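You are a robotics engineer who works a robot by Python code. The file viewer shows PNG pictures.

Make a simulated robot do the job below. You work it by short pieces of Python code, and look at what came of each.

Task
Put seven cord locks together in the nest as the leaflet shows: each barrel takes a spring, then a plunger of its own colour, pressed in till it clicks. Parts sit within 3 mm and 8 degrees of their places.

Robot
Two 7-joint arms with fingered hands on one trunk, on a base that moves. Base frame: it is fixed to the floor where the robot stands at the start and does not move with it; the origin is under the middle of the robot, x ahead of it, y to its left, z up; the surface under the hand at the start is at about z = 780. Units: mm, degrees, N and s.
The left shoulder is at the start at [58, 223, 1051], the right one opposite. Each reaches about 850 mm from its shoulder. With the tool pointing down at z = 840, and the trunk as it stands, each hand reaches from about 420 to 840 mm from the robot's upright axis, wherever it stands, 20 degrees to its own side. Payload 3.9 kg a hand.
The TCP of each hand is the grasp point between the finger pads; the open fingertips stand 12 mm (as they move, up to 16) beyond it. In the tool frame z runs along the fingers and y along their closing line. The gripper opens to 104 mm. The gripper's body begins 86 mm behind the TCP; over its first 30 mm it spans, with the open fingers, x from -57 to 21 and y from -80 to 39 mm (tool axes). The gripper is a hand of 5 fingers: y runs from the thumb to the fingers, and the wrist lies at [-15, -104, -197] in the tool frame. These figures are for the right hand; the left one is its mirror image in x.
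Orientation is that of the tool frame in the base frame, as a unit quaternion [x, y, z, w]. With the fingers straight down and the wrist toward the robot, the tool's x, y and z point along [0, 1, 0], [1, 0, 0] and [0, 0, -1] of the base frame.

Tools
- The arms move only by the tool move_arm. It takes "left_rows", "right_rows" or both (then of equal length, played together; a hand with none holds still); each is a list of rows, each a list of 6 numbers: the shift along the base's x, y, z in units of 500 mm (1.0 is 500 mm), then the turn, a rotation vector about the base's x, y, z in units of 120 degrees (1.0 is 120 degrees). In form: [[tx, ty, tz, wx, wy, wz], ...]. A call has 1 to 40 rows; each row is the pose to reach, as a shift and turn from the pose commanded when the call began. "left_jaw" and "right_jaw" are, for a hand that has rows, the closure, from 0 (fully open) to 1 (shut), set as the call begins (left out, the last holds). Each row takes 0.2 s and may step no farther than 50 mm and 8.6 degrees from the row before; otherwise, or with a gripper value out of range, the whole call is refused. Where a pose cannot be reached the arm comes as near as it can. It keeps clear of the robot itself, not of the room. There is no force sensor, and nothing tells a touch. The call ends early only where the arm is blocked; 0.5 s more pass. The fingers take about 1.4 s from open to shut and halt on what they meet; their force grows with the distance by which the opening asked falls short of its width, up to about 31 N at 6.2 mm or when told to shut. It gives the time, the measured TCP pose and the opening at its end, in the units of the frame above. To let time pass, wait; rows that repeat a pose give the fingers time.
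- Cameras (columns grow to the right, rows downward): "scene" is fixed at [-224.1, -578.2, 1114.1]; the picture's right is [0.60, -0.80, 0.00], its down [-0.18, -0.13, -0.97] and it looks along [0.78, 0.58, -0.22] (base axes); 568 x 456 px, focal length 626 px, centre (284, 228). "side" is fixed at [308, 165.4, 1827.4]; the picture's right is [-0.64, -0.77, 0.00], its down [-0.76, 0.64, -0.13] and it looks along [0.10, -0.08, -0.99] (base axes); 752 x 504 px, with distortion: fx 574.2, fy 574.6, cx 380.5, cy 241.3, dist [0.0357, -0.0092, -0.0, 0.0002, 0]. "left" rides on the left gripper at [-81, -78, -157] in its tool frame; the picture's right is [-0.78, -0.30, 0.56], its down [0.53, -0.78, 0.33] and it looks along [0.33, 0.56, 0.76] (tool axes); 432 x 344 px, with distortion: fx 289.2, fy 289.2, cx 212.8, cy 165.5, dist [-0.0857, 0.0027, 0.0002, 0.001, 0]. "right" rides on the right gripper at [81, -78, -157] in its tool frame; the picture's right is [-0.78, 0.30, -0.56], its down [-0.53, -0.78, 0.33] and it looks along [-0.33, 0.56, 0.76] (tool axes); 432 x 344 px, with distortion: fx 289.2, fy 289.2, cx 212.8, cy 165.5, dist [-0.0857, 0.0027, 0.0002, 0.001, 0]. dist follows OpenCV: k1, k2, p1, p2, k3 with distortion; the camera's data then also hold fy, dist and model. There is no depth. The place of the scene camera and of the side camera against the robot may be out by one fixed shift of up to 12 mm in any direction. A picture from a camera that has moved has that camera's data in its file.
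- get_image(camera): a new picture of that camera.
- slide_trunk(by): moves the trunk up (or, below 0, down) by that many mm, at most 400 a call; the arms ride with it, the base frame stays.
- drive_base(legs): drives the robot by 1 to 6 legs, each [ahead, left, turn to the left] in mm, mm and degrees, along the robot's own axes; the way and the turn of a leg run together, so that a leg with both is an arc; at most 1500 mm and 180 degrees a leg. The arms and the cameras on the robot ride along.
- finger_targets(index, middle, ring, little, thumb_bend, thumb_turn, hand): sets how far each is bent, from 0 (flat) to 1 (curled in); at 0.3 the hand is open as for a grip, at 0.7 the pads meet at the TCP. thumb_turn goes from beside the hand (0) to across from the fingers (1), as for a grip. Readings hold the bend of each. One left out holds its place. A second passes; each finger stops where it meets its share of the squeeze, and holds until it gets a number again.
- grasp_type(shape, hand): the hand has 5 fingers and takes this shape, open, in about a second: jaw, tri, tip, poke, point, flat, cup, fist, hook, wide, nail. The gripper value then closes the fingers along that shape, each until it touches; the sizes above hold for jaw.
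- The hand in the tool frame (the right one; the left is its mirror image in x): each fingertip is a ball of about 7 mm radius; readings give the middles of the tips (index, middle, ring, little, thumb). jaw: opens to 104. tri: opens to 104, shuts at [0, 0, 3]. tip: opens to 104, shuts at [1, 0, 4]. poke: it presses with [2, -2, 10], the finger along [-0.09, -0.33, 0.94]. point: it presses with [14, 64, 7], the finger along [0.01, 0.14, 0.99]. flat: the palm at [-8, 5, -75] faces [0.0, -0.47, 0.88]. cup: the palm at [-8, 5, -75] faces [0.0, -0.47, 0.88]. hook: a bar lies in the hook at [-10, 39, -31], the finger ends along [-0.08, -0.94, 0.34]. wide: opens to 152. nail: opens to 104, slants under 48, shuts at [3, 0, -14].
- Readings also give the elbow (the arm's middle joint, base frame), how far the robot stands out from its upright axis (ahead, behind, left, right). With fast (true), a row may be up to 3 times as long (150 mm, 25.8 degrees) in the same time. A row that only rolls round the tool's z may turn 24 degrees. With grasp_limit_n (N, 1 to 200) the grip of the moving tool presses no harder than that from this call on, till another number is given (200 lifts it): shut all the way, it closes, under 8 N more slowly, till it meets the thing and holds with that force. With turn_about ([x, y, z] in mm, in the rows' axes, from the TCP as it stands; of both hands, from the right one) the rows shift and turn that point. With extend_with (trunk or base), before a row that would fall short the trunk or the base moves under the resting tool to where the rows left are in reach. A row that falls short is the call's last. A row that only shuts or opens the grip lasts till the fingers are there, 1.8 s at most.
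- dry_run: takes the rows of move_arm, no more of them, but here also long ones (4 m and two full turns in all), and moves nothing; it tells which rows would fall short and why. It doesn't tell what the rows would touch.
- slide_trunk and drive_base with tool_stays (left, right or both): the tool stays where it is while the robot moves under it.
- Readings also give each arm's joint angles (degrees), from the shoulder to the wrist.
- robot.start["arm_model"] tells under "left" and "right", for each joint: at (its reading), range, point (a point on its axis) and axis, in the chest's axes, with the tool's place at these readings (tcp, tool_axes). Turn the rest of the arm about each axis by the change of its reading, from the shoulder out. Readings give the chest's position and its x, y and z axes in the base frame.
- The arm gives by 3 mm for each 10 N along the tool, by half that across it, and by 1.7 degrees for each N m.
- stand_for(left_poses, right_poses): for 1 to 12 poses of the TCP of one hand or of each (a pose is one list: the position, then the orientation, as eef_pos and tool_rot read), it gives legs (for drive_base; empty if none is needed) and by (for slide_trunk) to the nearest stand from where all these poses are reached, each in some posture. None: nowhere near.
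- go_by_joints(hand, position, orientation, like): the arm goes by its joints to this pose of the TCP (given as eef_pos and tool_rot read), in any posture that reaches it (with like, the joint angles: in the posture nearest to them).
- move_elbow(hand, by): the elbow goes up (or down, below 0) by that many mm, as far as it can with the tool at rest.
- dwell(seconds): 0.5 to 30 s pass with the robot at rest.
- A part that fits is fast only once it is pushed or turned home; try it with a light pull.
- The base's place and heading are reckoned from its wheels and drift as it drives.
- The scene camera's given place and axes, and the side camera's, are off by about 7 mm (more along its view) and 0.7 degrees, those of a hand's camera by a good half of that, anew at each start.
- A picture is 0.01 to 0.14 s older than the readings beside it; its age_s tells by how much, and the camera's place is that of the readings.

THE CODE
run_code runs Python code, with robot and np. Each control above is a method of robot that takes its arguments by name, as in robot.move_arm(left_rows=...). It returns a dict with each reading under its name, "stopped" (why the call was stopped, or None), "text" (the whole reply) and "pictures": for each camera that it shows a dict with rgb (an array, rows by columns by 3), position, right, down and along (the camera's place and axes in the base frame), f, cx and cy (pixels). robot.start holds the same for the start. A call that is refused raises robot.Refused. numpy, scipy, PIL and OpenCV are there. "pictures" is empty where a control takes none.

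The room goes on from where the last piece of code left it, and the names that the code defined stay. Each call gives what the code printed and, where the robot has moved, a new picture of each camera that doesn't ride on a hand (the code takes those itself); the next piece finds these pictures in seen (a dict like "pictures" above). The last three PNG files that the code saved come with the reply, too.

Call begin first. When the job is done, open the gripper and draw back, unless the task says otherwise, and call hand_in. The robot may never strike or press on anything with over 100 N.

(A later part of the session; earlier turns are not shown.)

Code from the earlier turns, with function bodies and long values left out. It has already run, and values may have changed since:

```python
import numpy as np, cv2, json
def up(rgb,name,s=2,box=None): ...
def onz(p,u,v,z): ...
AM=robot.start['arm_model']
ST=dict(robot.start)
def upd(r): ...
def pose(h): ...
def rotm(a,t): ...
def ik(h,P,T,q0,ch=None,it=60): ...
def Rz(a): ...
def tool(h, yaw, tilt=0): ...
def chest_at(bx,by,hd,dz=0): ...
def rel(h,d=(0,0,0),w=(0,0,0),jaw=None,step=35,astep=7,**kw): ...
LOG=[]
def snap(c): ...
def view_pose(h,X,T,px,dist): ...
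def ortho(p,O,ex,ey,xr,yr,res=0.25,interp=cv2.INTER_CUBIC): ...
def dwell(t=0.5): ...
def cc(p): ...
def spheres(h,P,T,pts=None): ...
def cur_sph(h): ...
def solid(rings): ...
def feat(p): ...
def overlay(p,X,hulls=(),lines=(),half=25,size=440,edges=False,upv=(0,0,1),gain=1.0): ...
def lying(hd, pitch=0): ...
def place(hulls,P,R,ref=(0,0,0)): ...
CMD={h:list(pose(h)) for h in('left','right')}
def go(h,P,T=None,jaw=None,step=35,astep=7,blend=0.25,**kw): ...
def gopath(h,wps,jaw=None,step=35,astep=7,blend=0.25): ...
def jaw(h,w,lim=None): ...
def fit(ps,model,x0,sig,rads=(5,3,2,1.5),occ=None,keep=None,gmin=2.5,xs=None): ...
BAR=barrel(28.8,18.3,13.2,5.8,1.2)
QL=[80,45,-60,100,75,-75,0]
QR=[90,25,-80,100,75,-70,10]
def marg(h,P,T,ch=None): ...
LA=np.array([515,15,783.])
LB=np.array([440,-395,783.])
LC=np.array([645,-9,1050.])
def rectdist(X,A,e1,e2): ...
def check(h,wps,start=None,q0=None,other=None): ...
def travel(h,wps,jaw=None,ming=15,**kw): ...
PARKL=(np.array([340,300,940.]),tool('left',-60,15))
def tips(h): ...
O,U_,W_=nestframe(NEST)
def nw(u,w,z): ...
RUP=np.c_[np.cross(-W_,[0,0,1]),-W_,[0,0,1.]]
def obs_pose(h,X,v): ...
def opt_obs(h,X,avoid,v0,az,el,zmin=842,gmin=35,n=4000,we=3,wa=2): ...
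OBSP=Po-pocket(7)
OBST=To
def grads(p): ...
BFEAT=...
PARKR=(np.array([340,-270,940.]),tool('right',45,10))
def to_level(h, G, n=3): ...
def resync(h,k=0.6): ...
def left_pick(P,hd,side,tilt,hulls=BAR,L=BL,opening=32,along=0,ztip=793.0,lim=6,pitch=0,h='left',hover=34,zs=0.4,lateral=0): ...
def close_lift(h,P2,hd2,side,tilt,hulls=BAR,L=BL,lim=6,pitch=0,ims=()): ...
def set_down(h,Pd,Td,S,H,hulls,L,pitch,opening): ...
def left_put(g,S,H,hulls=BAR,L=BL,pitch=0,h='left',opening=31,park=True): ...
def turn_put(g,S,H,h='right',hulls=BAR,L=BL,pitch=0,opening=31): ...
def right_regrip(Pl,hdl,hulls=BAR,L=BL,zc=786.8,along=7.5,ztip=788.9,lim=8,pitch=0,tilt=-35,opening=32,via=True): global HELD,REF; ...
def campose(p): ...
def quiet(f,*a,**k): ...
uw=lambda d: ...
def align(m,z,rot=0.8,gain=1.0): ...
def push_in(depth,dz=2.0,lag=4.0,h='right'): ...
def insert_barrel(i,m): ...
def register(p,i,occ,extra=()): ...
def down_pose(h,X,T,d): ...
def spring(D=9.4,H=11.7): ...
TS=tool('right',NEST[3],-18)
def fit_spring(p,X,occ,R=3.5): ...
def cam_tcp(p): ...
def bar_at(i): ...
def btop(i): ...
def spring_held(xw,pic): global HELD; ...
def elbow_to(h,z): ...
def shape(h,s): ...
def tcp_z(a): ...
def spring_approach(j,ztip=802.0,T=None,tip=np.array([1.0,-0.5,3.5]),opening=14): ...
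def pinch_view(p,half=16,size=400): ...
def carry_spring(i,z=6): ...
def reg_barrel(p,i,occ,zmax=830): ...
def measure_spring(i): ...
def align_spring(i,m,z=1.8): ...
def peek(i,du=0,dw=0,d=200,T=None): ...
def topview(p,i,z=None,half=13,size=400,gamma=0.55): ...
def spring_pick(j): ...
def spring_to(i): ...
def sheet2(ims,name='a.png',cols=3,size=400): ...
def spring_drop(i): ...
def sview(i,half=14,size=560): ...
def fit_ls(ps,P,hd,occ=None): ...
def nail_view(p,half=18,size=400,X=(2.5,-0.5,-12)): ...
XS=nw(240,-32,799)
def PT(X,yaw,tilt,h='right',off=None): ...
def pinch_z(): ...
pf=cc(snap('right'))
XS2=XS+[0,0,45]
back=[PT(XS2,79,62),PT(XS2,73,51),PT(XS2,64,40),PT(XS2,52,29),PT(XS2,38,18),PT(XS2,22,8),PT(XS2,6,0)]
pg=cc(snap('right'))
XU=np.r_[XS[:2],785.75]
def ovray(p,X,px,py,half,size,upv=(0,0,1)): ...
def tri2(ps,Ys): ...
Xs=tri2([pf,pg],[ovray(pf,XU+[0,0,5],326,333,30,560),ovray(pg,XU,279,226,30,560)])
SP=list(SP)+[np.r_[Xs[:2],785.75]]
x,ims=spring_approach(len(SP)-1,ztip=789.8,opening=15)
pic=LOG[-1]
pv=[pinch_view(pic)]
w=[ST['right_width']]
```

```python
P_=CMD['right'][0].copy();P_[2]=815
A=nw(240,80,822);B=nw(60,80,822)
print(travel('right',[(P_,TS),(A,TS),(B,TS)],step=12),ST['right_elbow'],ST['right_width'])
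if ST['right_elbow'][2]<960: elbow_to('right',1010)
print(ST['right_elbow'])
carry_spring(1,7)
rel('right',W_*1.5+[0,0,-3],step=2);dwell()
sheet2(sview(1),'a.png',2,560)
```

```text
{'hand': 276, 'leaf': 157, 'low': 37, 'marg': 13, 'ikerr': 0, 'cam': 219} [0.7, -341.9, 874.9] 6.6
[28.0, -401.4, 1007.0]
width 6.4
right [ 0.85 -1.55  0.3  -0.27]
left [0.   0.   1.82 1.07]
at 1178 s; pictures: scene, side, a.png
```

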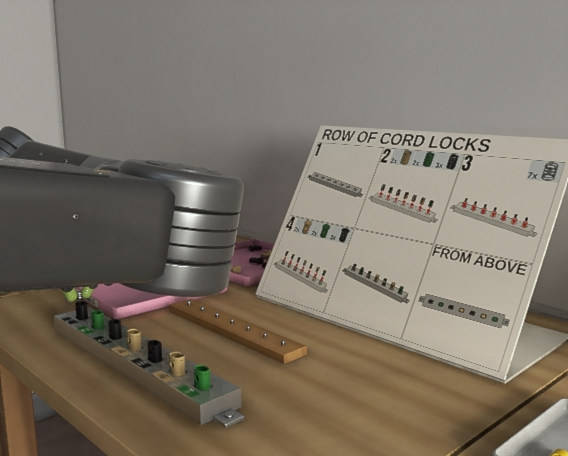

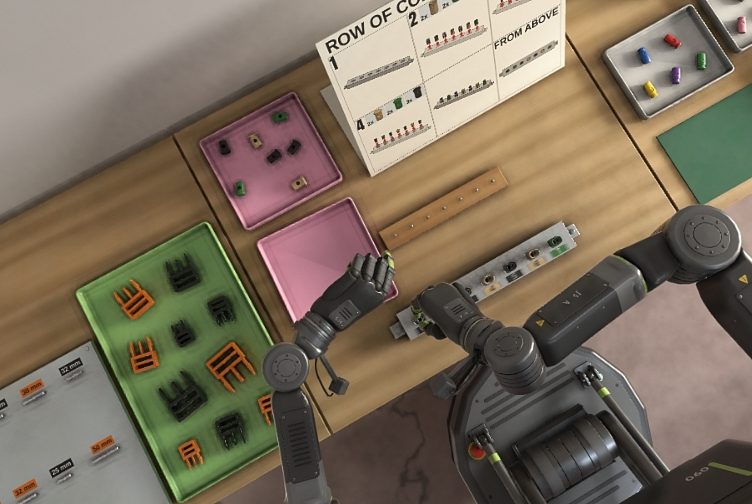

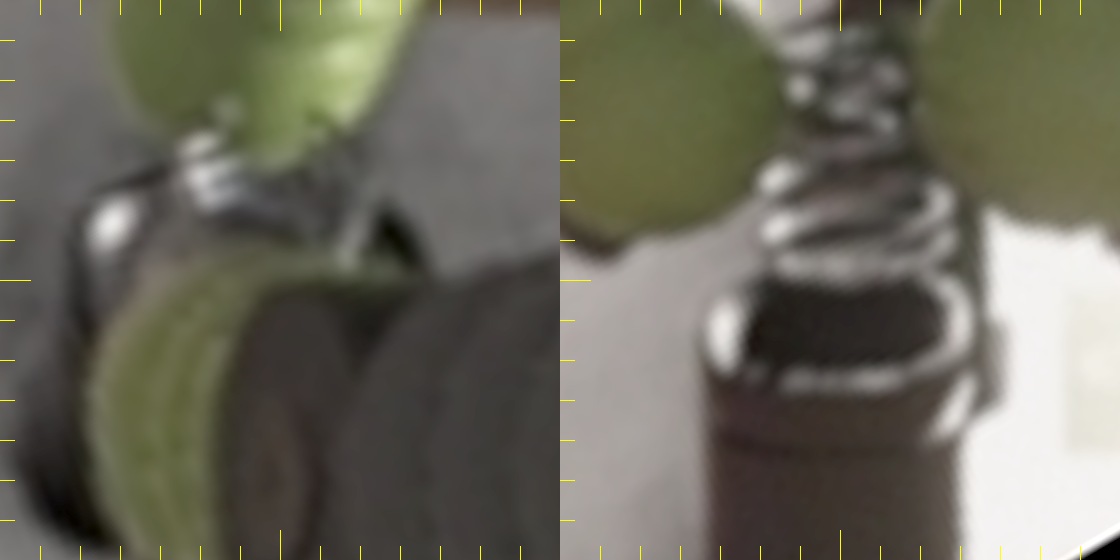

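```python
rel('right',W_*0.7+U_*0.7+[0,0,-3.8],step=1.5);dwell()
sheet2(sview(1),'a.png',2,560)
```

```text
right [ 1.56 -1.21 -0.04  0.1 ]
left [ 0.    0.    1.89 -1.76]
at 1179 s; pictures: scene, side, a.png
```

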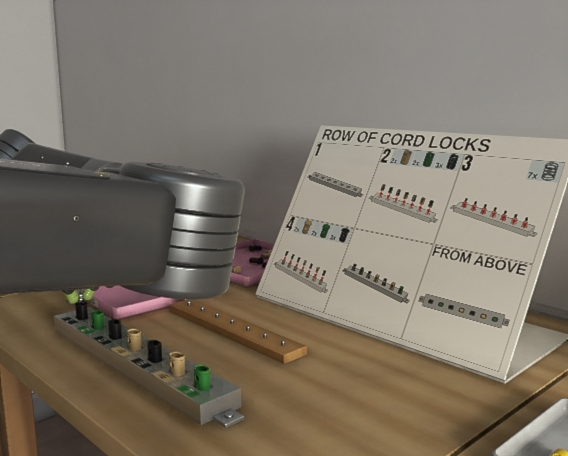

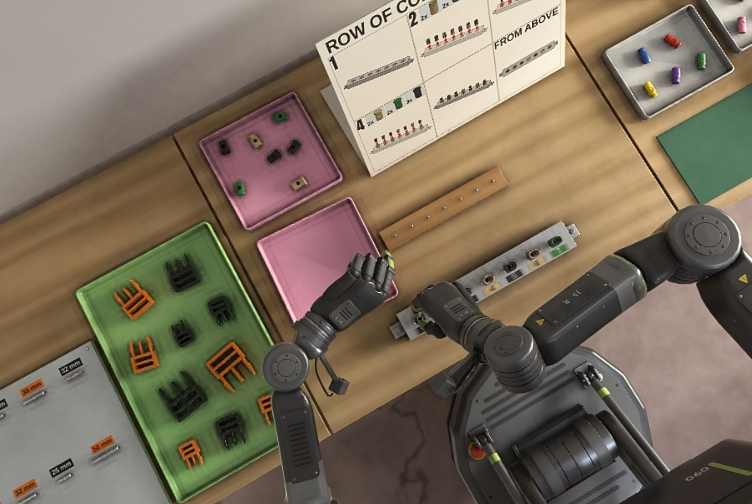

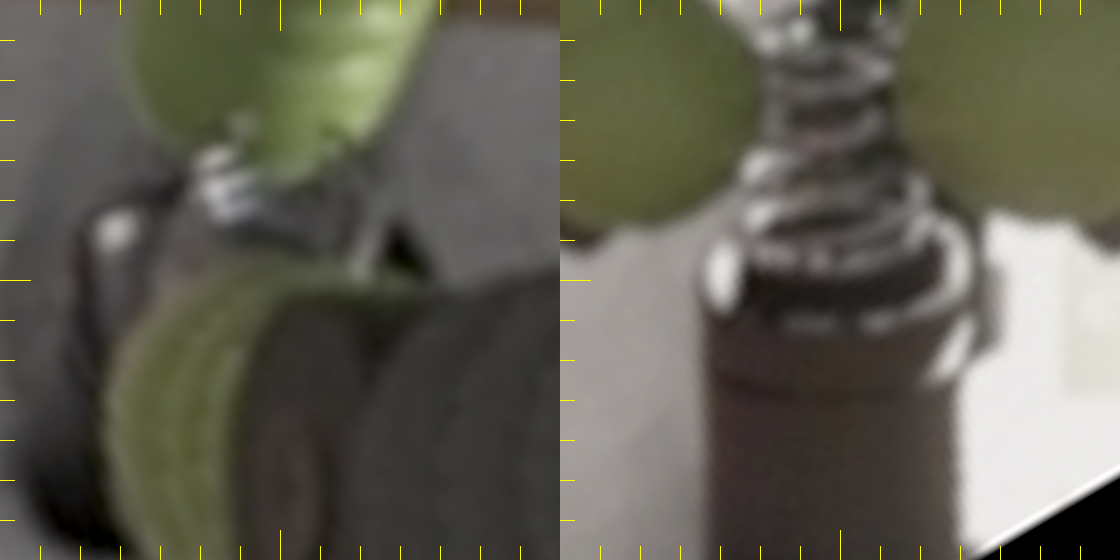

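```python
rel('right',[0,0,-3.6],step=1);dwell()
sheet2(sview(1),'a.png',2,560);print(ST['right_width'])
```

```text
right [ 0.39  0.04 -0.09 -0.2 ]
left [0.   0.   2.09 0.98]
7.6
at 1181 s; pictures: scene, side, a.png
```

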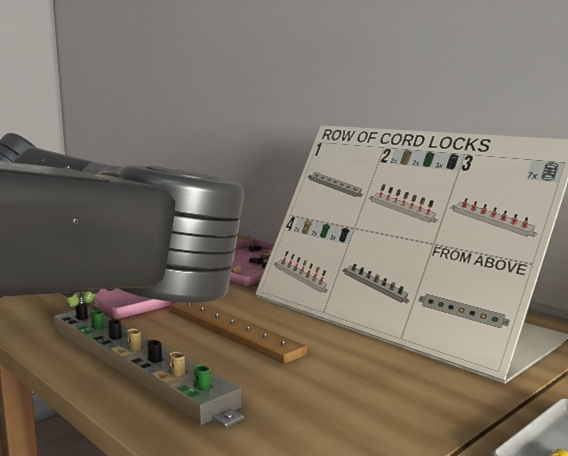

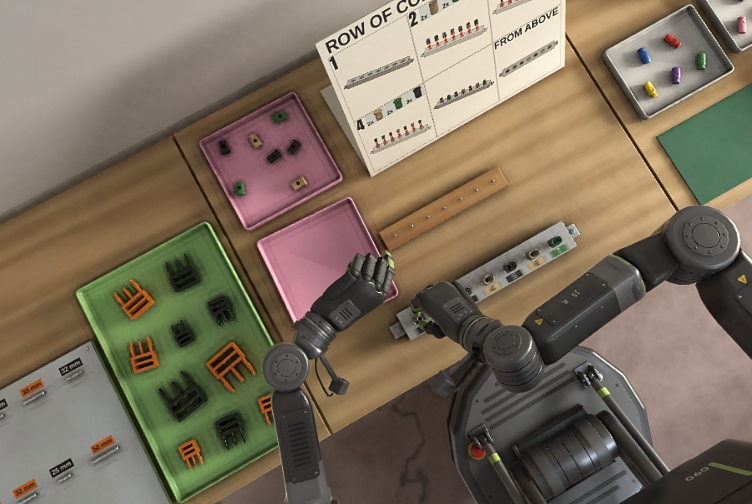

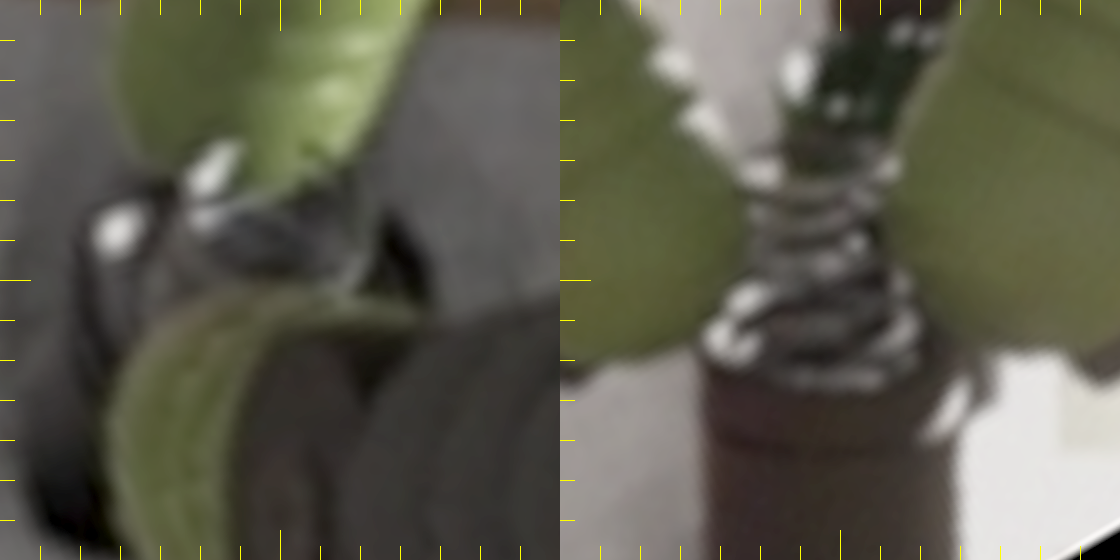

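```python
rel('right',W_*-0.5,step=1);dwell()
ims=spring_drop(1);tv=[ims[2]];PK={1:cc(LOG[-1])}
for i in range(2,8):
    PK[i]=peek(i);tv.append(topview(PK[i],i))
sheet2(tv,'a.png',4);print(ST['right_elbow'])
```

```text
[11.9, -424.8, 1050.0]
at 1202 s; pictures: scene, side, a.png
```

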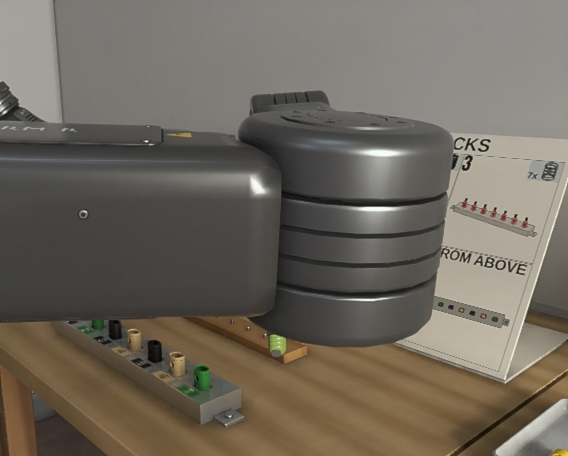

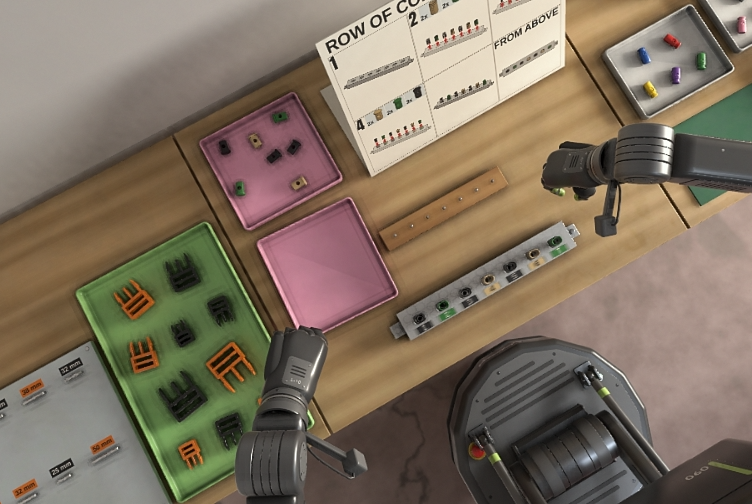

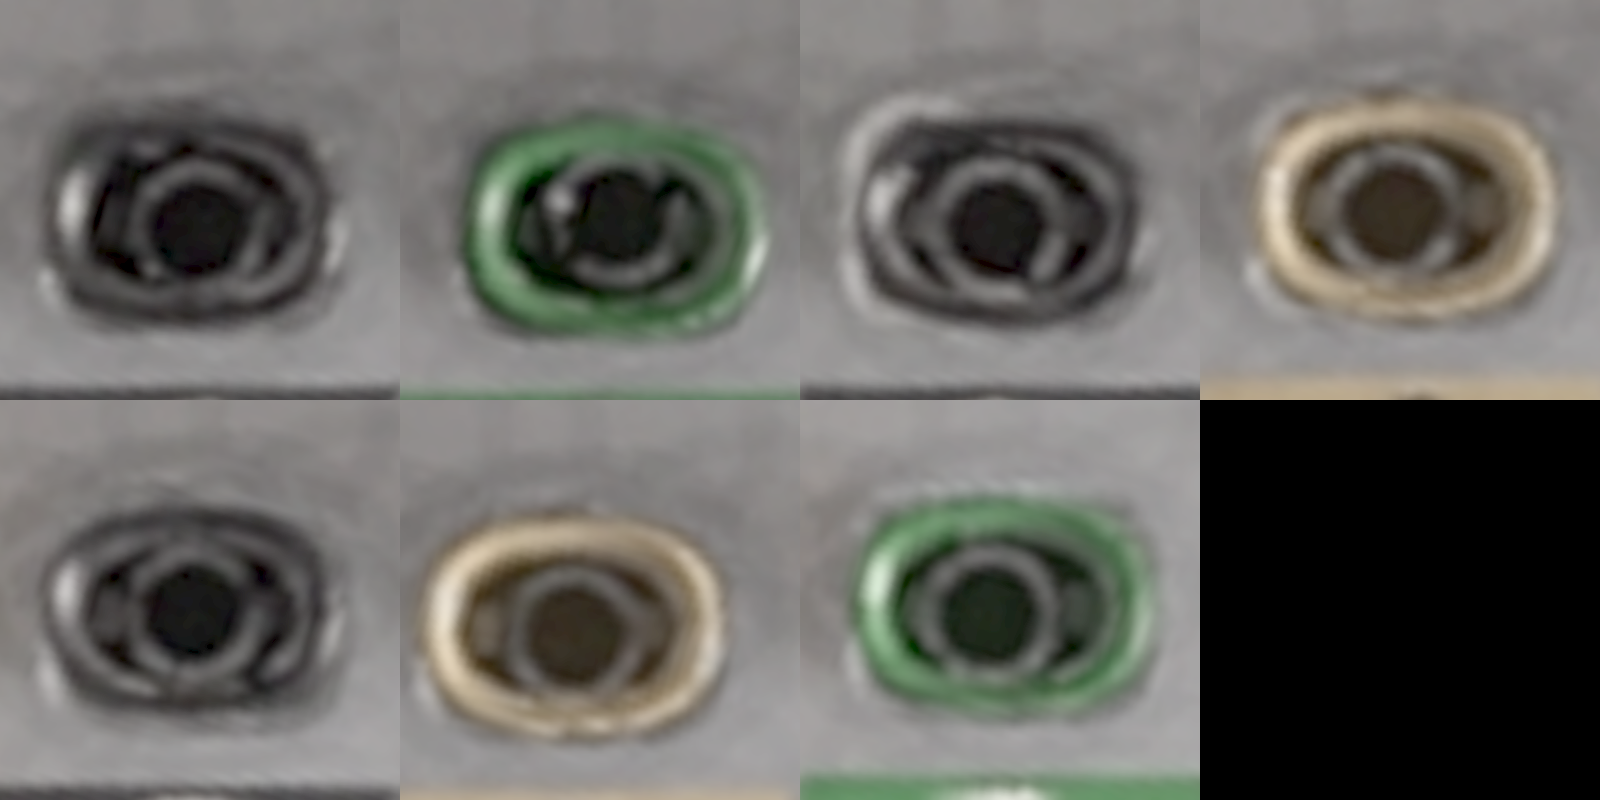

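```python
rows=[]
for off in(1,-1,2):
    row=[]
    for i in range(1,8):
        j=i+off
        row.append(topview(PK[j],i,half=12,size=240,gamma=0.45) if j in PK else np.zeros((240,240,3),np.uint8))
    rows+=row
sheet2(rows,'a.png',7,240)
```

```text
at 1202 s; pictures: a.png
```

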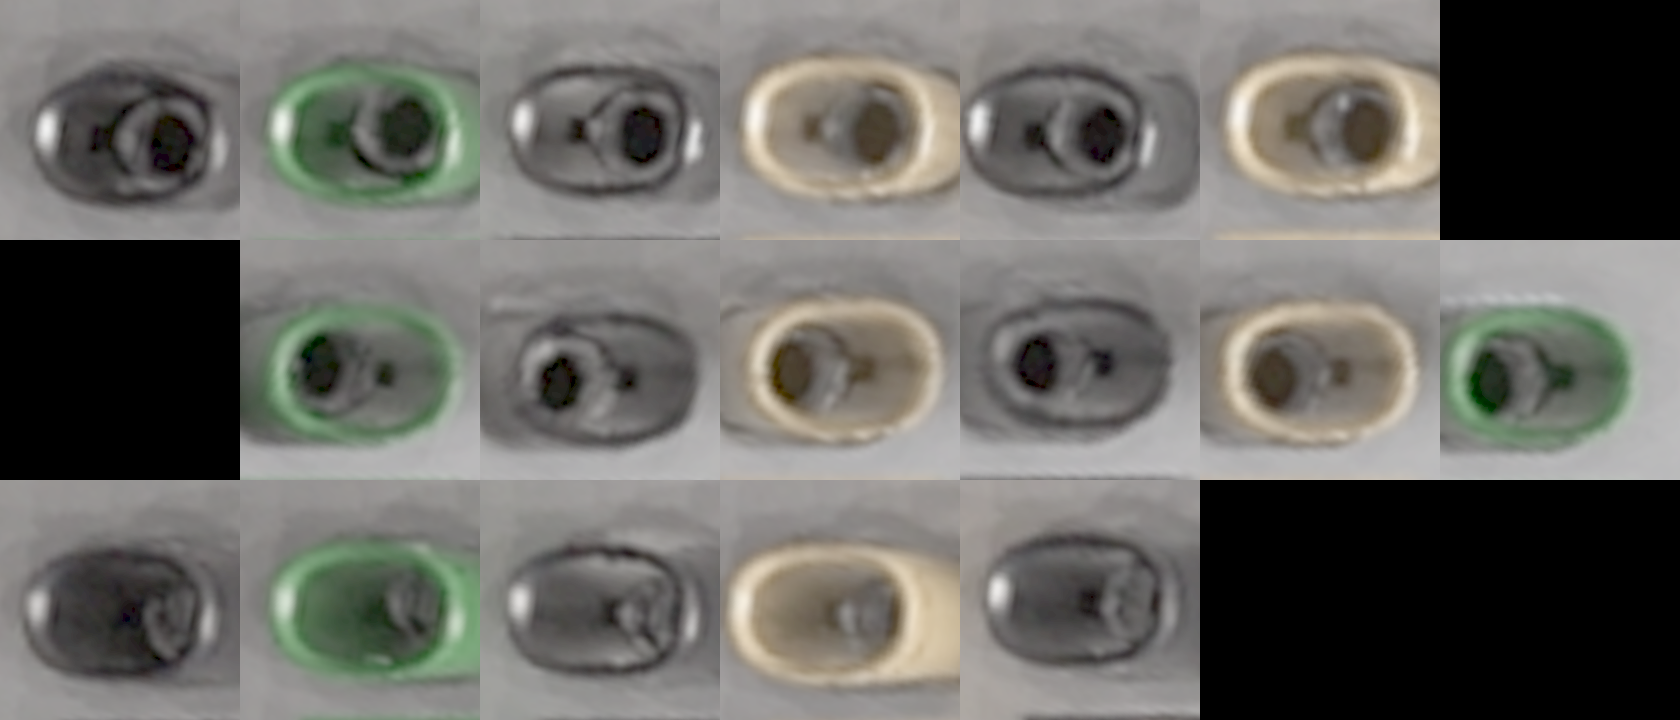

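```python
ps=snap('side')
PLpx=[(280,117),(240,188),(255,141),(299,183),(224,147),(274,156),(294,147)]
for px in PLpx: print(onz(ps,*px,789) if True else 0)
print(onz(ps,419,317,821),btop(1),onz(ps,556,241,821),btop(7))
im=ortho(ps,[660,140,788],[0,-1,0],[1,0,0],(-130,130),(-130,130),0.26);up(im,'a.png',1)
print(ST['robot x, y, heading'],ST['trunk travel left (down, up)'],ST['stands out'],ST['chest position'])
```

```text
[712.52  72.47 789.  ]
[653.85 213.61 789.  ]
[706.14 137.08 789.  ]
[591.72 124.38 789.  ]
[733.82 188.33 789.  ]
[661.19 127.85 789.  ]
[650.85  88.59 789.  ]
[264.28 114.82 821.  ] [258.93 126.78 821.1 ] [ 210.92 -156.41  821.  ] [ 208.17 -145.48  821.1 ]
[-235.8, 29.1, -9.6] [-189.0, 203.0] [608.0, 419.0, 604.0, 478.0] [-219.3, 29.6, 1070.1]
at 1202 s; pictures: a.png
```

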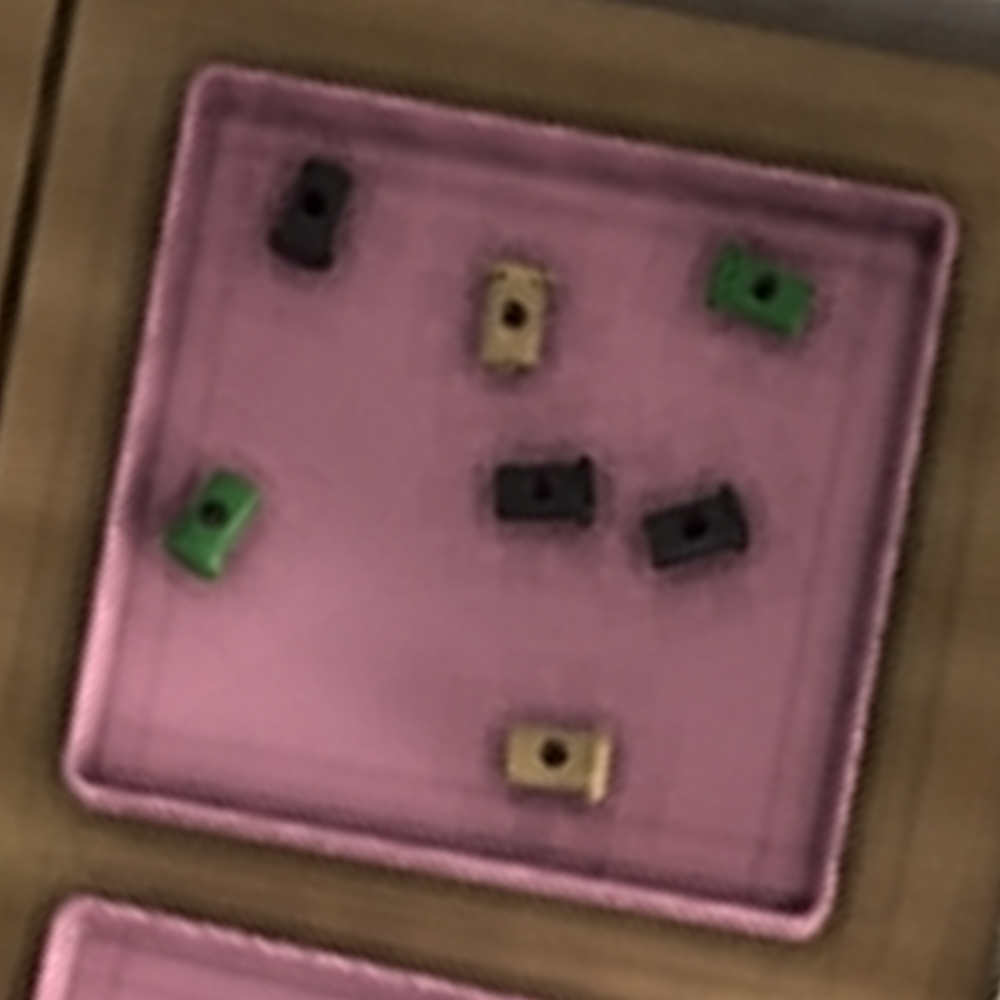

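```python
PL={'gA':(709,84,72),'gB':(650,225,152),'tA':(702,148,-5),'tB':(588,136,-94),'kA':(730,200,163),'kB':(657,139,-90),'kC':(647,100,-73)}
def yawrange(h,X,ch,tilt=0,off=np.array([0,0,3.5])):
    ok=[]
    for sgn in(1,-1):
        q=np.array(QL if h=='left' else QR,float);y0=-20 if h=='left' else 20
        for y in range(y0,y0+sgn*170,sgn*10):
            T=tool(h,y,tilt);P=np.array(X,float)-T@off
            q,e,m,pts=ik(h,P,T,q,ch,40 if y==y0 else 16)
            S=spheres(h,P,T,pts);lf=(rectdist(S[:,:3],LA,LB-LA,LC-LA)-S[:,3]).min()
            if e>2 or m<4 or lf<25:break
            ok.append(y)
    return (min(ok),max(ok)) if ok else None
for b in((-60,0,-9.6),(-20,-7,-9.6),(-20,-60,0),(-20,40,-9.6)):
    ch=chest_at(*b)
    print(b,{k:yawrange('left',[v[0],v[1],792],ch) for k,v in PL.items()},'near',[yawrange('left',[x,y,792],ch) for x,y in((390,150),(400,240),(470,140),(480,230))])
print('now',[yawrange('left',[x,y,792],None) for x,y in((390,150),(400,240),(470,140),(480,230),(320,5))])
```

```text
(-60, 0, -9.6) {'gA': None, 'gB': (-80, 100), 'tA': (-60, 40), 'tB': (-130, 20), 'kA': (-40, 50), 'kB': (-80, 0), 'kC': (-90, -20)} near [(-180, 20), (-180, 40), (-180, 90), (-180, 60)]
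(-20, -7, -9.6) {'gA': None, 'gB': (-100, 110), 'tA': (-80, 40), 'tB': (-150, 20), 'kA': (-60, 80), 'kB': (-110, 0), 'kC': (-110, -20)} near [None, None, (-180, 80), (-180, 50)]
(-20, -60, 0) {'gA': None, 'gB': (-80, 100), 'tA': (-60, 40), 'tB': (-130, 20), 'kA': (-40, 60), 'kB': (-80, 0), 'kC': (-90, -20)} near [(-180, -10), (-180, 50), (-180, 100), (-180, 110)]
(-20, 40, -9.6) {'gA': None, 'gB': (-110, 110), 'tA': (-80, 40), 'tB': (-150, 20), 'kA': (-60, 70), 'kB': (-110, 0), 'kC': (-110, -20)} near [None, None, (-180, 80), (-180, 40)]
now [(-140, 120), (-130, 120), (-80, 80), (-80, 90), (-170, 110)]
at 1202 s; pictures: none, as the robot has not moved
```

```python
print(PARKL[0],PARKR[0],CMD['left'][0],CMD['right'][0],ST['left_elbow'],ST['right_elbow'])
Pr=np.array([150,-330,905.]);Tr=tool('right',10,0)
print(travel('right',[(CMD['right'][0]+[0,0,45],CMD['right'][1]),(np.array([230,-290,905.]),Tr)]),ST['right_elbow'])
print(check('right',[(Pr,Tr)]))
fw=Rz(-9.6)@[219,0,0]
for h in('left','right'):
    S=cur_sph(h).copy();S[:,:3]+=fw
    print(h,'leaf',(rectdist(S[:,:3],LA,LB-LA,LC-LA)-S[:,3]).min().round(),'low',(S[:,2]-S[:,3]).min().round(),'xmax',(S[:,0]+S[:,3]).max().round(),S[-4:].round())
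```

```text
[340. 300. 940.] [ 340. -270.  940.] [340.4  300.35 939.98] [ 260.42 -209.    846.13] [13.7, 529.6, 1042.9] [11.9, -424.8, 1050.0]
{'hand': 386, 'leaf': 179, 'low': 195, 'marg': 29, 'ikerr': 0, 'cam': 146} [-112.9, -507.9, 1060.7]
{'hand': 499, 'leaf': 245, 'low': 223, 'marg': 18, 'ikerr': 0, 'cam': 76}
left leaf 214.0 low 930.0 xmax 603.0 [[ 228.  491. 1045.   75.]
 [ 290.  452. 1067.   55.]
 [ 351.  413. 1090.   55.]
 [ 413.  375. 1112.   55.]]
right leaf 26.0 low 895.0 xmax 497.0 [[ 105. -543. 1056.   75.]
 [ 166. -498. 1068.   55.]
 [ 226. -452. 1079.   55.]
 [ 287. -407. 1091.   55.]]
at 1203 s; pictures: scene, side
```

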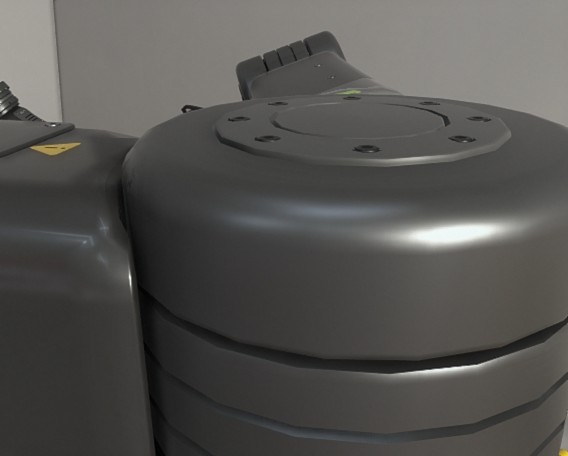

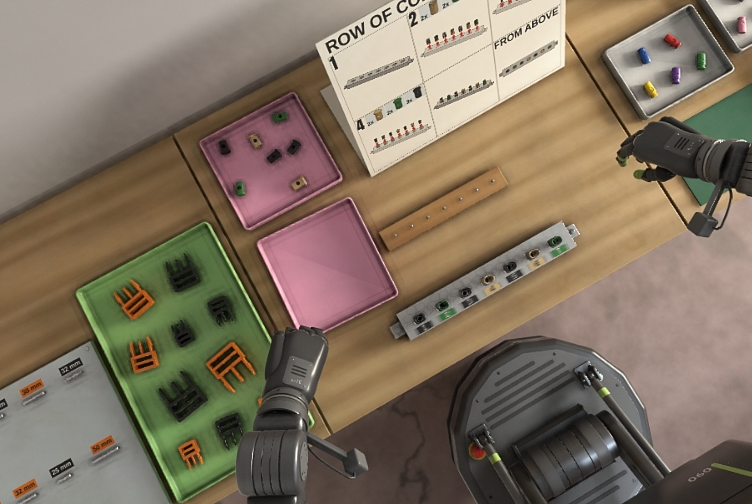

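```python
def drive(legs):
    r=upd(robot.drive_base(legs=legs))
    for h in('left','right'):CMD[h]=list(pose(h))
    print(r['stopped'],ST['robot x, y, heading'],ST['chest position'],CMD['left'][0],CMD['right'][0])
REAR=list(ST['robot x, y, heading'])
drive([[120,0,0]])
print(travel('right',[(CMD['right'][0]+[-70,0,10],CMD['right'][1])]),ST['right_elbow'])
drive([[99,0,0]])
for h in('left','right'):
    S=cur_sph(h);print(h,'leaf',(rectdist(S[:,:3],LA,LB-LA,LC-LA)-S[:,3]).min().round())
```

```text
None [-114.2, 11.3, -10.2] [-103.1, 7.4, 1073.3] [461.2 276.9 940.2] [ 349.2 -313.1  904.6]
{'hand': 488, 'leaf': 148, 'low': 204, 'marg': 16, 'ikerr': 0, 'cam': 189} [-50.0, -541.4, 1061.8]
None [-17.6, -7.2, -10.1] [-6.1, -8.5, 1072.8] [558.7 261.3 940.4] [ 375.1 -331.4  916.1]
left leaf 211.0
right leaf 95.0
at 1208 s; pictures: scene, side
```

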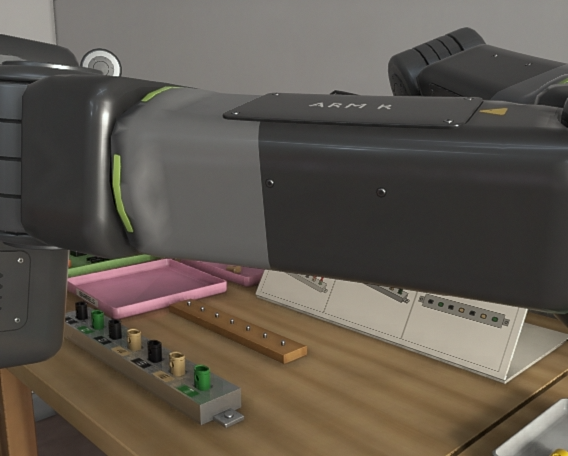

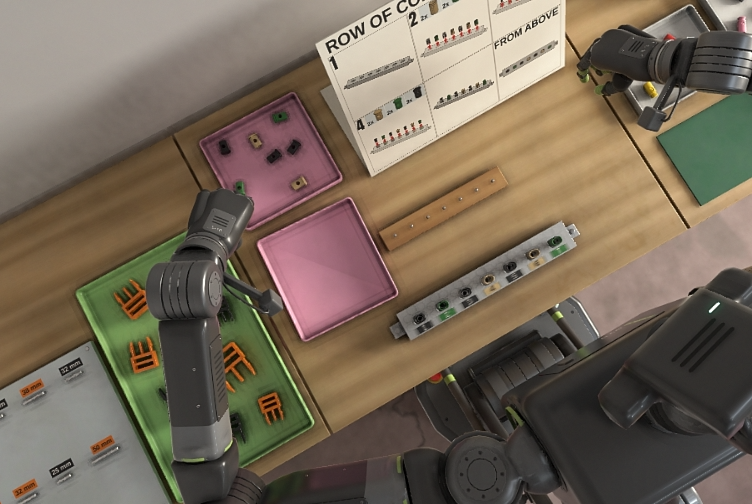

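```python
Xb=np.array([588,136,789.]);So=cur_sph('right');OV=[]
for az,el,v0 in((180,75,[-30,0,0,360,60,200]),(180,28,[-50,40,0,360,60,160]),(120,28,[-100,40,0,360,60,160])):
    v,b=opt_obs('left',Xb,So,v0,az,el,zmin=822,n=3000);P,T=obs_pose('left',Xb,v);print(v.round(),np.round(b),P.round(),check('left',[(P+[0,0,40],T),(P,T)]));OV.append((P,T))
```

```text
[ -8.  18.  24. 347.  46. 206.] [ 207. -180.   75.] [574. 259. 842.] {'hand': 420, 'leaf': 126, 'low': 166, 'marg': 18, 'ikerr': 0, 'cam': 999}
[-40.  54. -12. 358.  87. 119.] [125. 180.  30.] [662. 215. 838.] {'hand': 399, 'leaf': 109, 'low': 42, 'marg': 33, 'ikerr': 0, 'cam': 999}
[-99.  55.  -8. 369.  65. 108.] [125. 120.  34.] [704. 105. 837.] {'hand': 442, 'leaf': 88, 'low': 42, 'marg': 43, 'ikerr': 0, 'cam': 999}
at 1208 s; pictures: none, as the robot has not moved
```

```python
PV=[]
for P,T in OV:
    P0=CMD['left'][0].copy();P0[2]=max(P0[2],885)
    print(travel('left',[(P0,CMD['left'][1]),(P+[0,0,45],T),(P,T)]),ST['left_elbow']);dwell();PV.append(cc(snap('left')))
rel('left',[0,0,50])
sheet2([overlay(p,Xb,half=25,size=520,gain=1.2,upv=(0.3,0,1)) for p in PV],'a.png',3,520)
up(np.hstack([p['rgb'] for p in PV]),'b.png',1.3)
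```

```text
{'hand': 420, 'leaf': 126, 'low': 166, 'marg': 18, 'ikerr': 0, 'cam': 999} [320.9, 412.5, 1018.2]
{'hand': 392, 'leaf': 109, 'low': 42, 'marg': 18, 'ikerr': 0, 'cam': 999} [294.6, 430.1, 985.3]
{'hand': 398, 'leaf': 88, 'low': 42, 'marg': 7, 'ikerr': 0, 'cam': 999} [344.0, 389.4, 1094.9]
at 1220 s; pictures: scene, side, a.png, b.png
```

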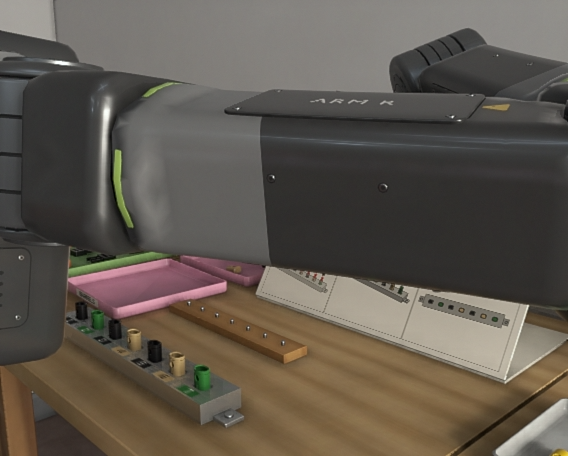

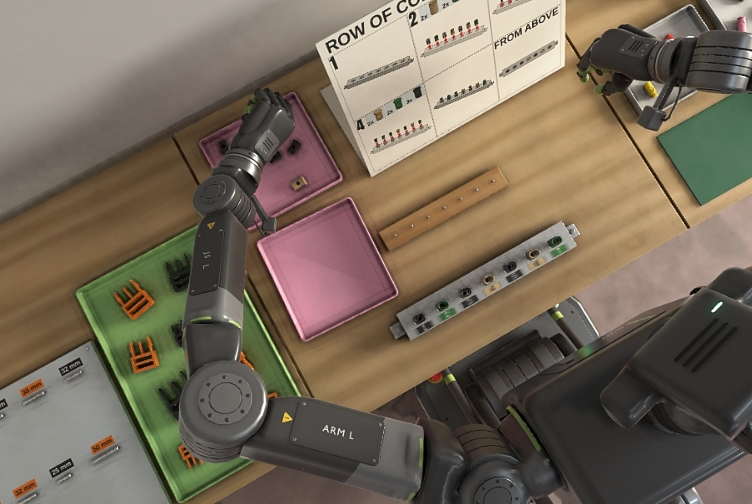

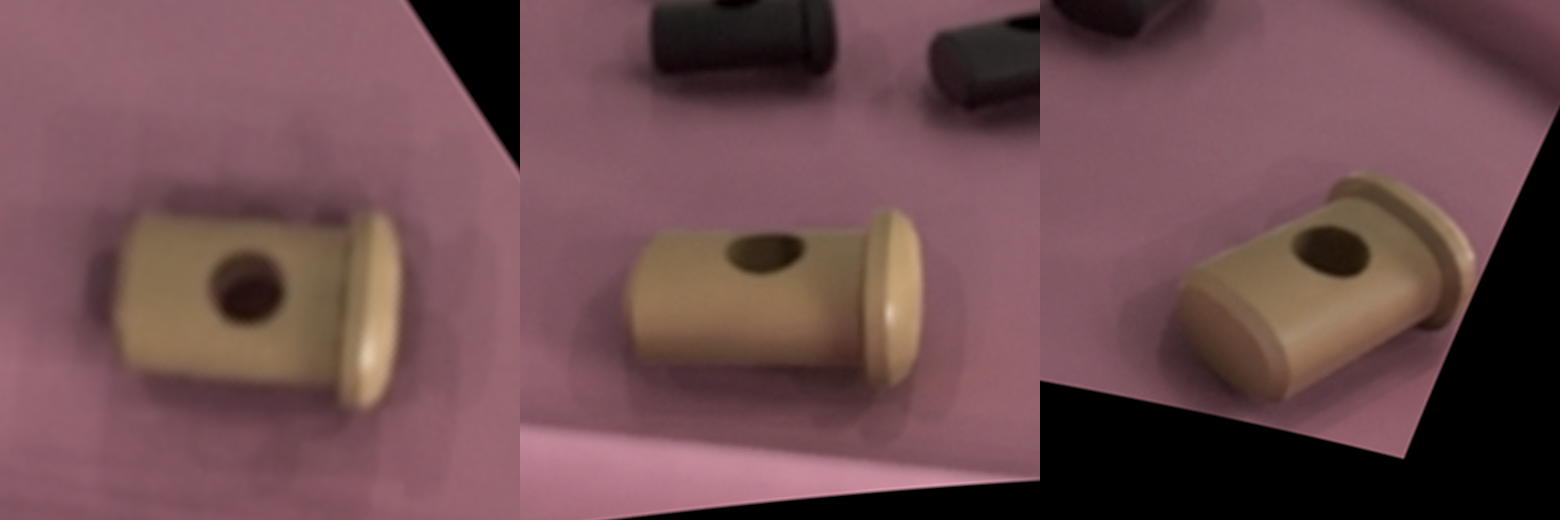

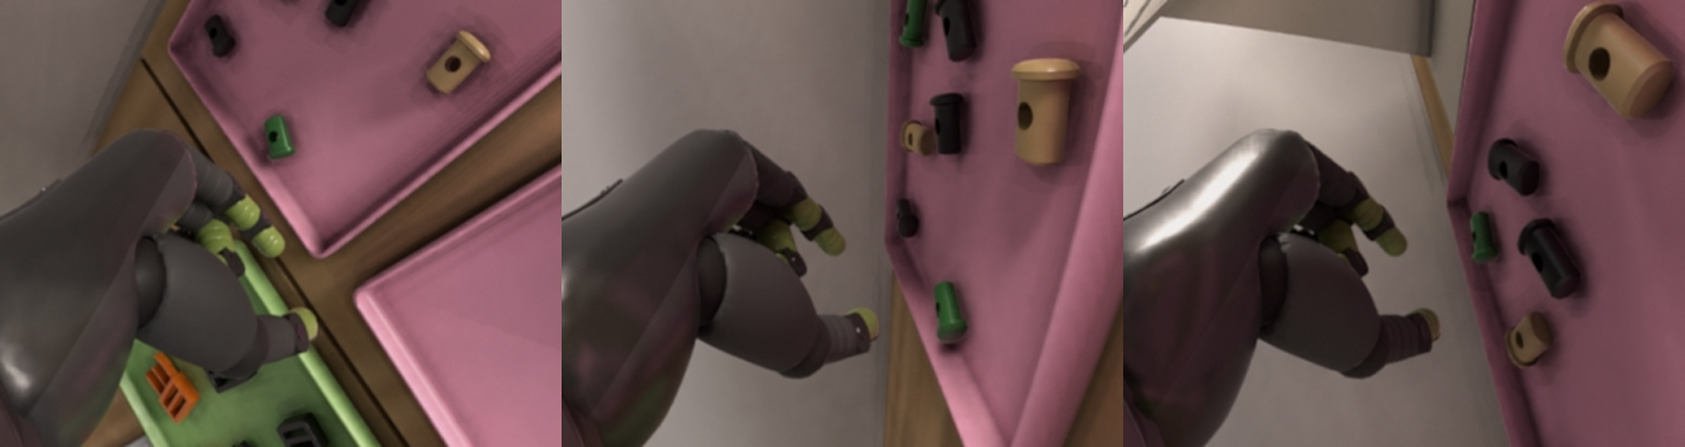

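```python
print([ (H.shape,H.min(0),H.max(0)) for H in BAR]);print([(f.shape,f.min(0),f.max(0)) for f in BFEAT]);print(RUP,OBSP,OBST)
```

```text
[((80, 3), array([-9.3 , -6.75,  0.  ]), array([ 9.3 ,  6.75, 28.8 ]))]
[((4, 3), array([-1.  ,  6.55,  4.6 ]), array([ 1.  ,  6.55, 12.6 ])), ((16, 3), array([-3.2 ,  6.45, 16.4 ]), array([ 3.2 ,  6.45, 22.8 ]))]
[[ 0.18 -0.98  0.  ]
 [ 0.98  0.18  0.  ]
 [-0.   -0.    1.  ]] [119.96  15.95  59.74] [[ 0.76 -0.18  0.62]
 [ 0.19 -0.85 -0.48]
 [ 0.62  0.49 -0.62]]
at 1220 s; pictures: none, as the robot has not moved
```

```python
def plug(d):
    w,t,r,Ls,W,Th,R2,Hh,ch=d
    shaft=solid([(0,w-2*ch,t-2*ch,max(r-ch,1)),(ch*1.2,w,t,r),(Ls,w,t,r)])
    head=solid([(Ls,W-0.5,Th-0.5,R2-.25),(Ls+0.4,W,Th,R2),(Ls+Hh*0.45,W,Th,R2),(Ls+Hh*0.72,W-1.6,Th-1.6,R2-0.8),(Ls+Hh*0.92,W-5,Th-4.4,R2-2.2),(Ls+Hh,W-10,Th-8,R2-4)])
    return [shaft,head]
def hole(t,zc,rh): a=np.linspace(0,2*np.pi,16,endpoint=False);return np.c_[rh*np.cos(a),t/2-0.35*np.cos(a)**2,zc+rh*np.sin(a)]
d0=np.array([14.8,9.8,4.3,22,18.6,13.5,6,5,0.9])
def mdl(x,j):
    k,kind=divmod(j,2);H=plug(x[5:14]) if kind==0 else [hole(x[6],x[14],x[15])]
    return place(H,x[:3]+x[16+3*k:19+3*k],lying(x[3],x[4]),(0,0,13.5))
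P0=tri2(PV,[ovray(PV[0],Xb,260,300,25,520,(0.3,0,1)),ovray(PV[1],Xb,255,297,25,520,(0.3,0,1)),ovray(PV[2],Xb,280,290,25,520,(0.3,0,1))]);print(P0)
pp=[dict(PV[j//2],F=feat(PV[j//2])) for j in range(6)]
x0=np.r_[P0,-93,4.5,d0,12,3.4,np.zeros(9)];sig=np.r_[2,2,2,3,1,[1,1,1,2,1,1,1,1,.5],2,1,[0.8]*9]
x,q=fit(pp,mdl,x0,sig,rads=(5,3,2,1.5,1.2),gmin=1.5);print(x[:5],x[5:16].round(2),x[16:].round(1),q['n'],q['med'],q['sd'][5:16])
sheet2([overlay(pp[2*k],x[:3],mdl(x,2*k)+mdl(x,2*k+1),half=20,size=520,gain=1.2,upv=(0.3,0,1),edges=True) for k in range(3)],'a.png',3,520)
XPL=x.copy()
```

```text
[584.62 136.29 787.23]
[584.07 136.14 788.   -97.94   4.66] [15.3   9.95  5.18 21.96 18.67 13.34  6.51  4.49  1.4  12.4   3.61] [ 0.2 -0.2 -0.2 -0.3 -0.2 -0.4  0.   0.3  0.7] 392 0.12 [0.13 0.1  0.13 0.19 0.27 0.2  0.32 0.11 0.15 0.13 0.04]
at 1220 s; pictures: a.png
```

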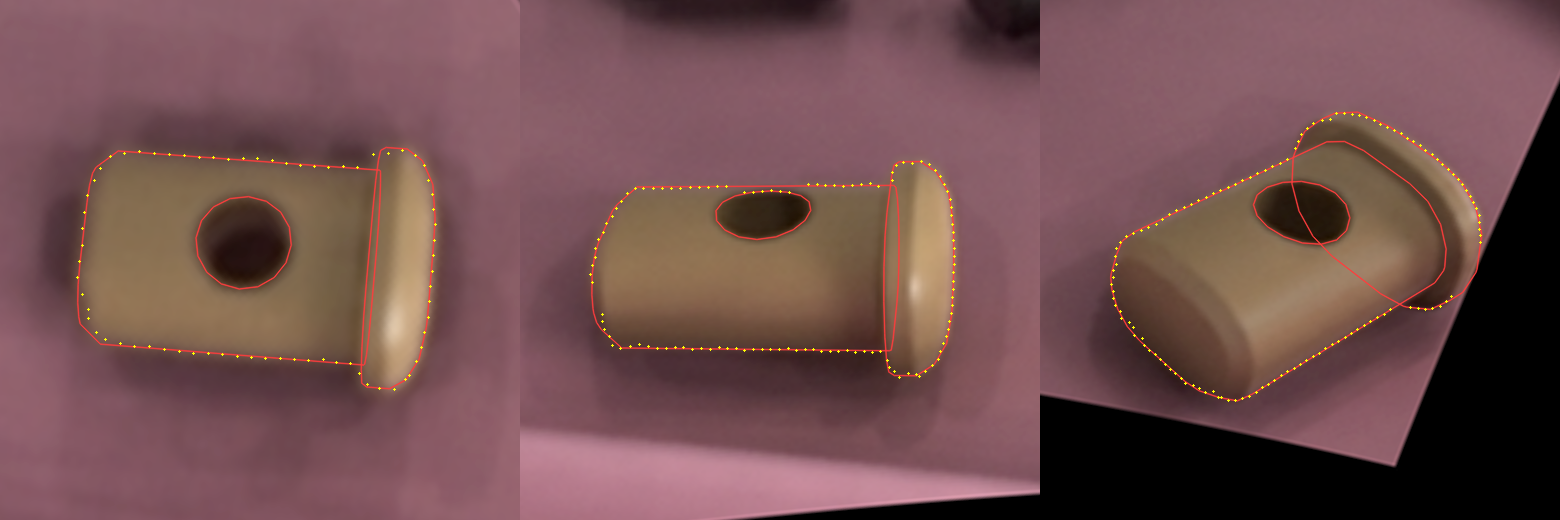

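```python
dP=np.array([15.1,9.8,4.85,22.0,18.6,13.4,6.6,4.5,1.3]);PLG=plug(dP);PLL=26.5;PFEAT=[hole(9.8,12.4,3.55)];PIT=4.66
SV=[]
Tv=Rz(-20)@rotm([0,1,0],15)@tool('left',0,10)
for X,px,d in(([660,150,788],(320,90),300),([690,120,788],(330,70),270)):
    P=view_pose('left',X,Tv,px,d);print(P,check('left',[(P,Tv)]))
    travel('left',[(P,Tv)]);dwell();SV.append(cc(snap('left')))
im=[ortho(p,[660,150,788],[0,-1,0],[1,0,0],(-120,120),(-120,120),0.3) for p in SV];up(np.hstack(im),'a.png',1)
```

```text
[626.76 258.83 910.19] {'hand': 436, 'leaf': 94, 'low': 114, 'marg': 0, 'ikerr': 664, 'cam': 999}
Traceback (most recent call last):
  File "code140", line 6, in <module>
    travel('left',[(P,Tv)]);dwell();SV.append(cc(snap('left')))
    ~~~~~~^^^^^^^^^^^^^^^^^
  File "code24", line 20, in travel
    if c['hand']<ming or c['leaf']<20 or c['low']<28 or c['ikerr']>6: raise RuntimeError('path check '+str(c))
                                                                      ^^^^^^^^^^^^^^^^^^^^^^^^^^^^^^^^^^^^^^^^
RuntimeError: path check {'hand': 436, 'leaf': 94, 'low': 114, 'marg': 0, 'ikerr': 664, 'cam': 999}
at 1220 s; pictures: none, as the robot has not moved
```

```python
print(ST['left_joint angles'],AM['left']['range'],QL)
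P=view_pose('left',[660,150,788],Tv,(320,90),300)
wps=[(OV[1][0]+[0,0,50],OV[1][1]),(OV[0][0]+[0,0,50],OV[0][1]),(P,Tv)]
for k in (1,2,3): print(check('left',wps[:k]))
print(marg('left',P,Tv))
```

```text
[115.9, 46.6, -133.8, 80.6, 33.2, 18.7, 7.0] [[-66.0, 170.0], [-23.0, 147.0], [-147.0, 147.0], [2.0, 144.0], [-164.0, 164.0], [-115.0, 115.0], [-172.0, 172.0]] [80, 45, -60, 100, 75, -75, 0]
{'hand': 399, 'leaf': 94, 'low': 90, 'marg': 27, 'ikerr': 0, 'cam': 999}
{'hand': 392, 'leaf': 94, 'low': 90, 'marg': 17, 'ikerr': 0, 'cam': 999}
{'hand': 392, 'leaf': 94, 'low': 90, 'marg': 17, 'ikerr': 0, 'cam': 999}
30
at 1220 s; pictures: none, as the robot has not moved
```

```python
travel('left',wps);dwell();SV=[cc(snap('left'))];print(ST['left_joint angles'],ST['left_elbow'])
P=view_pose('left',[690,130,788],Tv,(330,70),260);print(travel('left',[(P,Tv)]));dwell();SV.append(cc(snap('left')))
im=[ortho(p,[660,150,788],[0,-1,0],[1,0,0],(-120,120),(-120,120),0.3) for p in SV];up(np.hstack(im),'a.png',1)
```

```text
[95.1, 54.0, -73.5, 81.2, 71.7, -83.8, 11.0] [323.5, 421.1, 1061.5]
{'hand': 469, 'leaf': 146, 'low': 195, 'marg': 35, 'ikerr': 0, 'cam': 999}
at 1227 s; pictures: scene, side, a.png
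```

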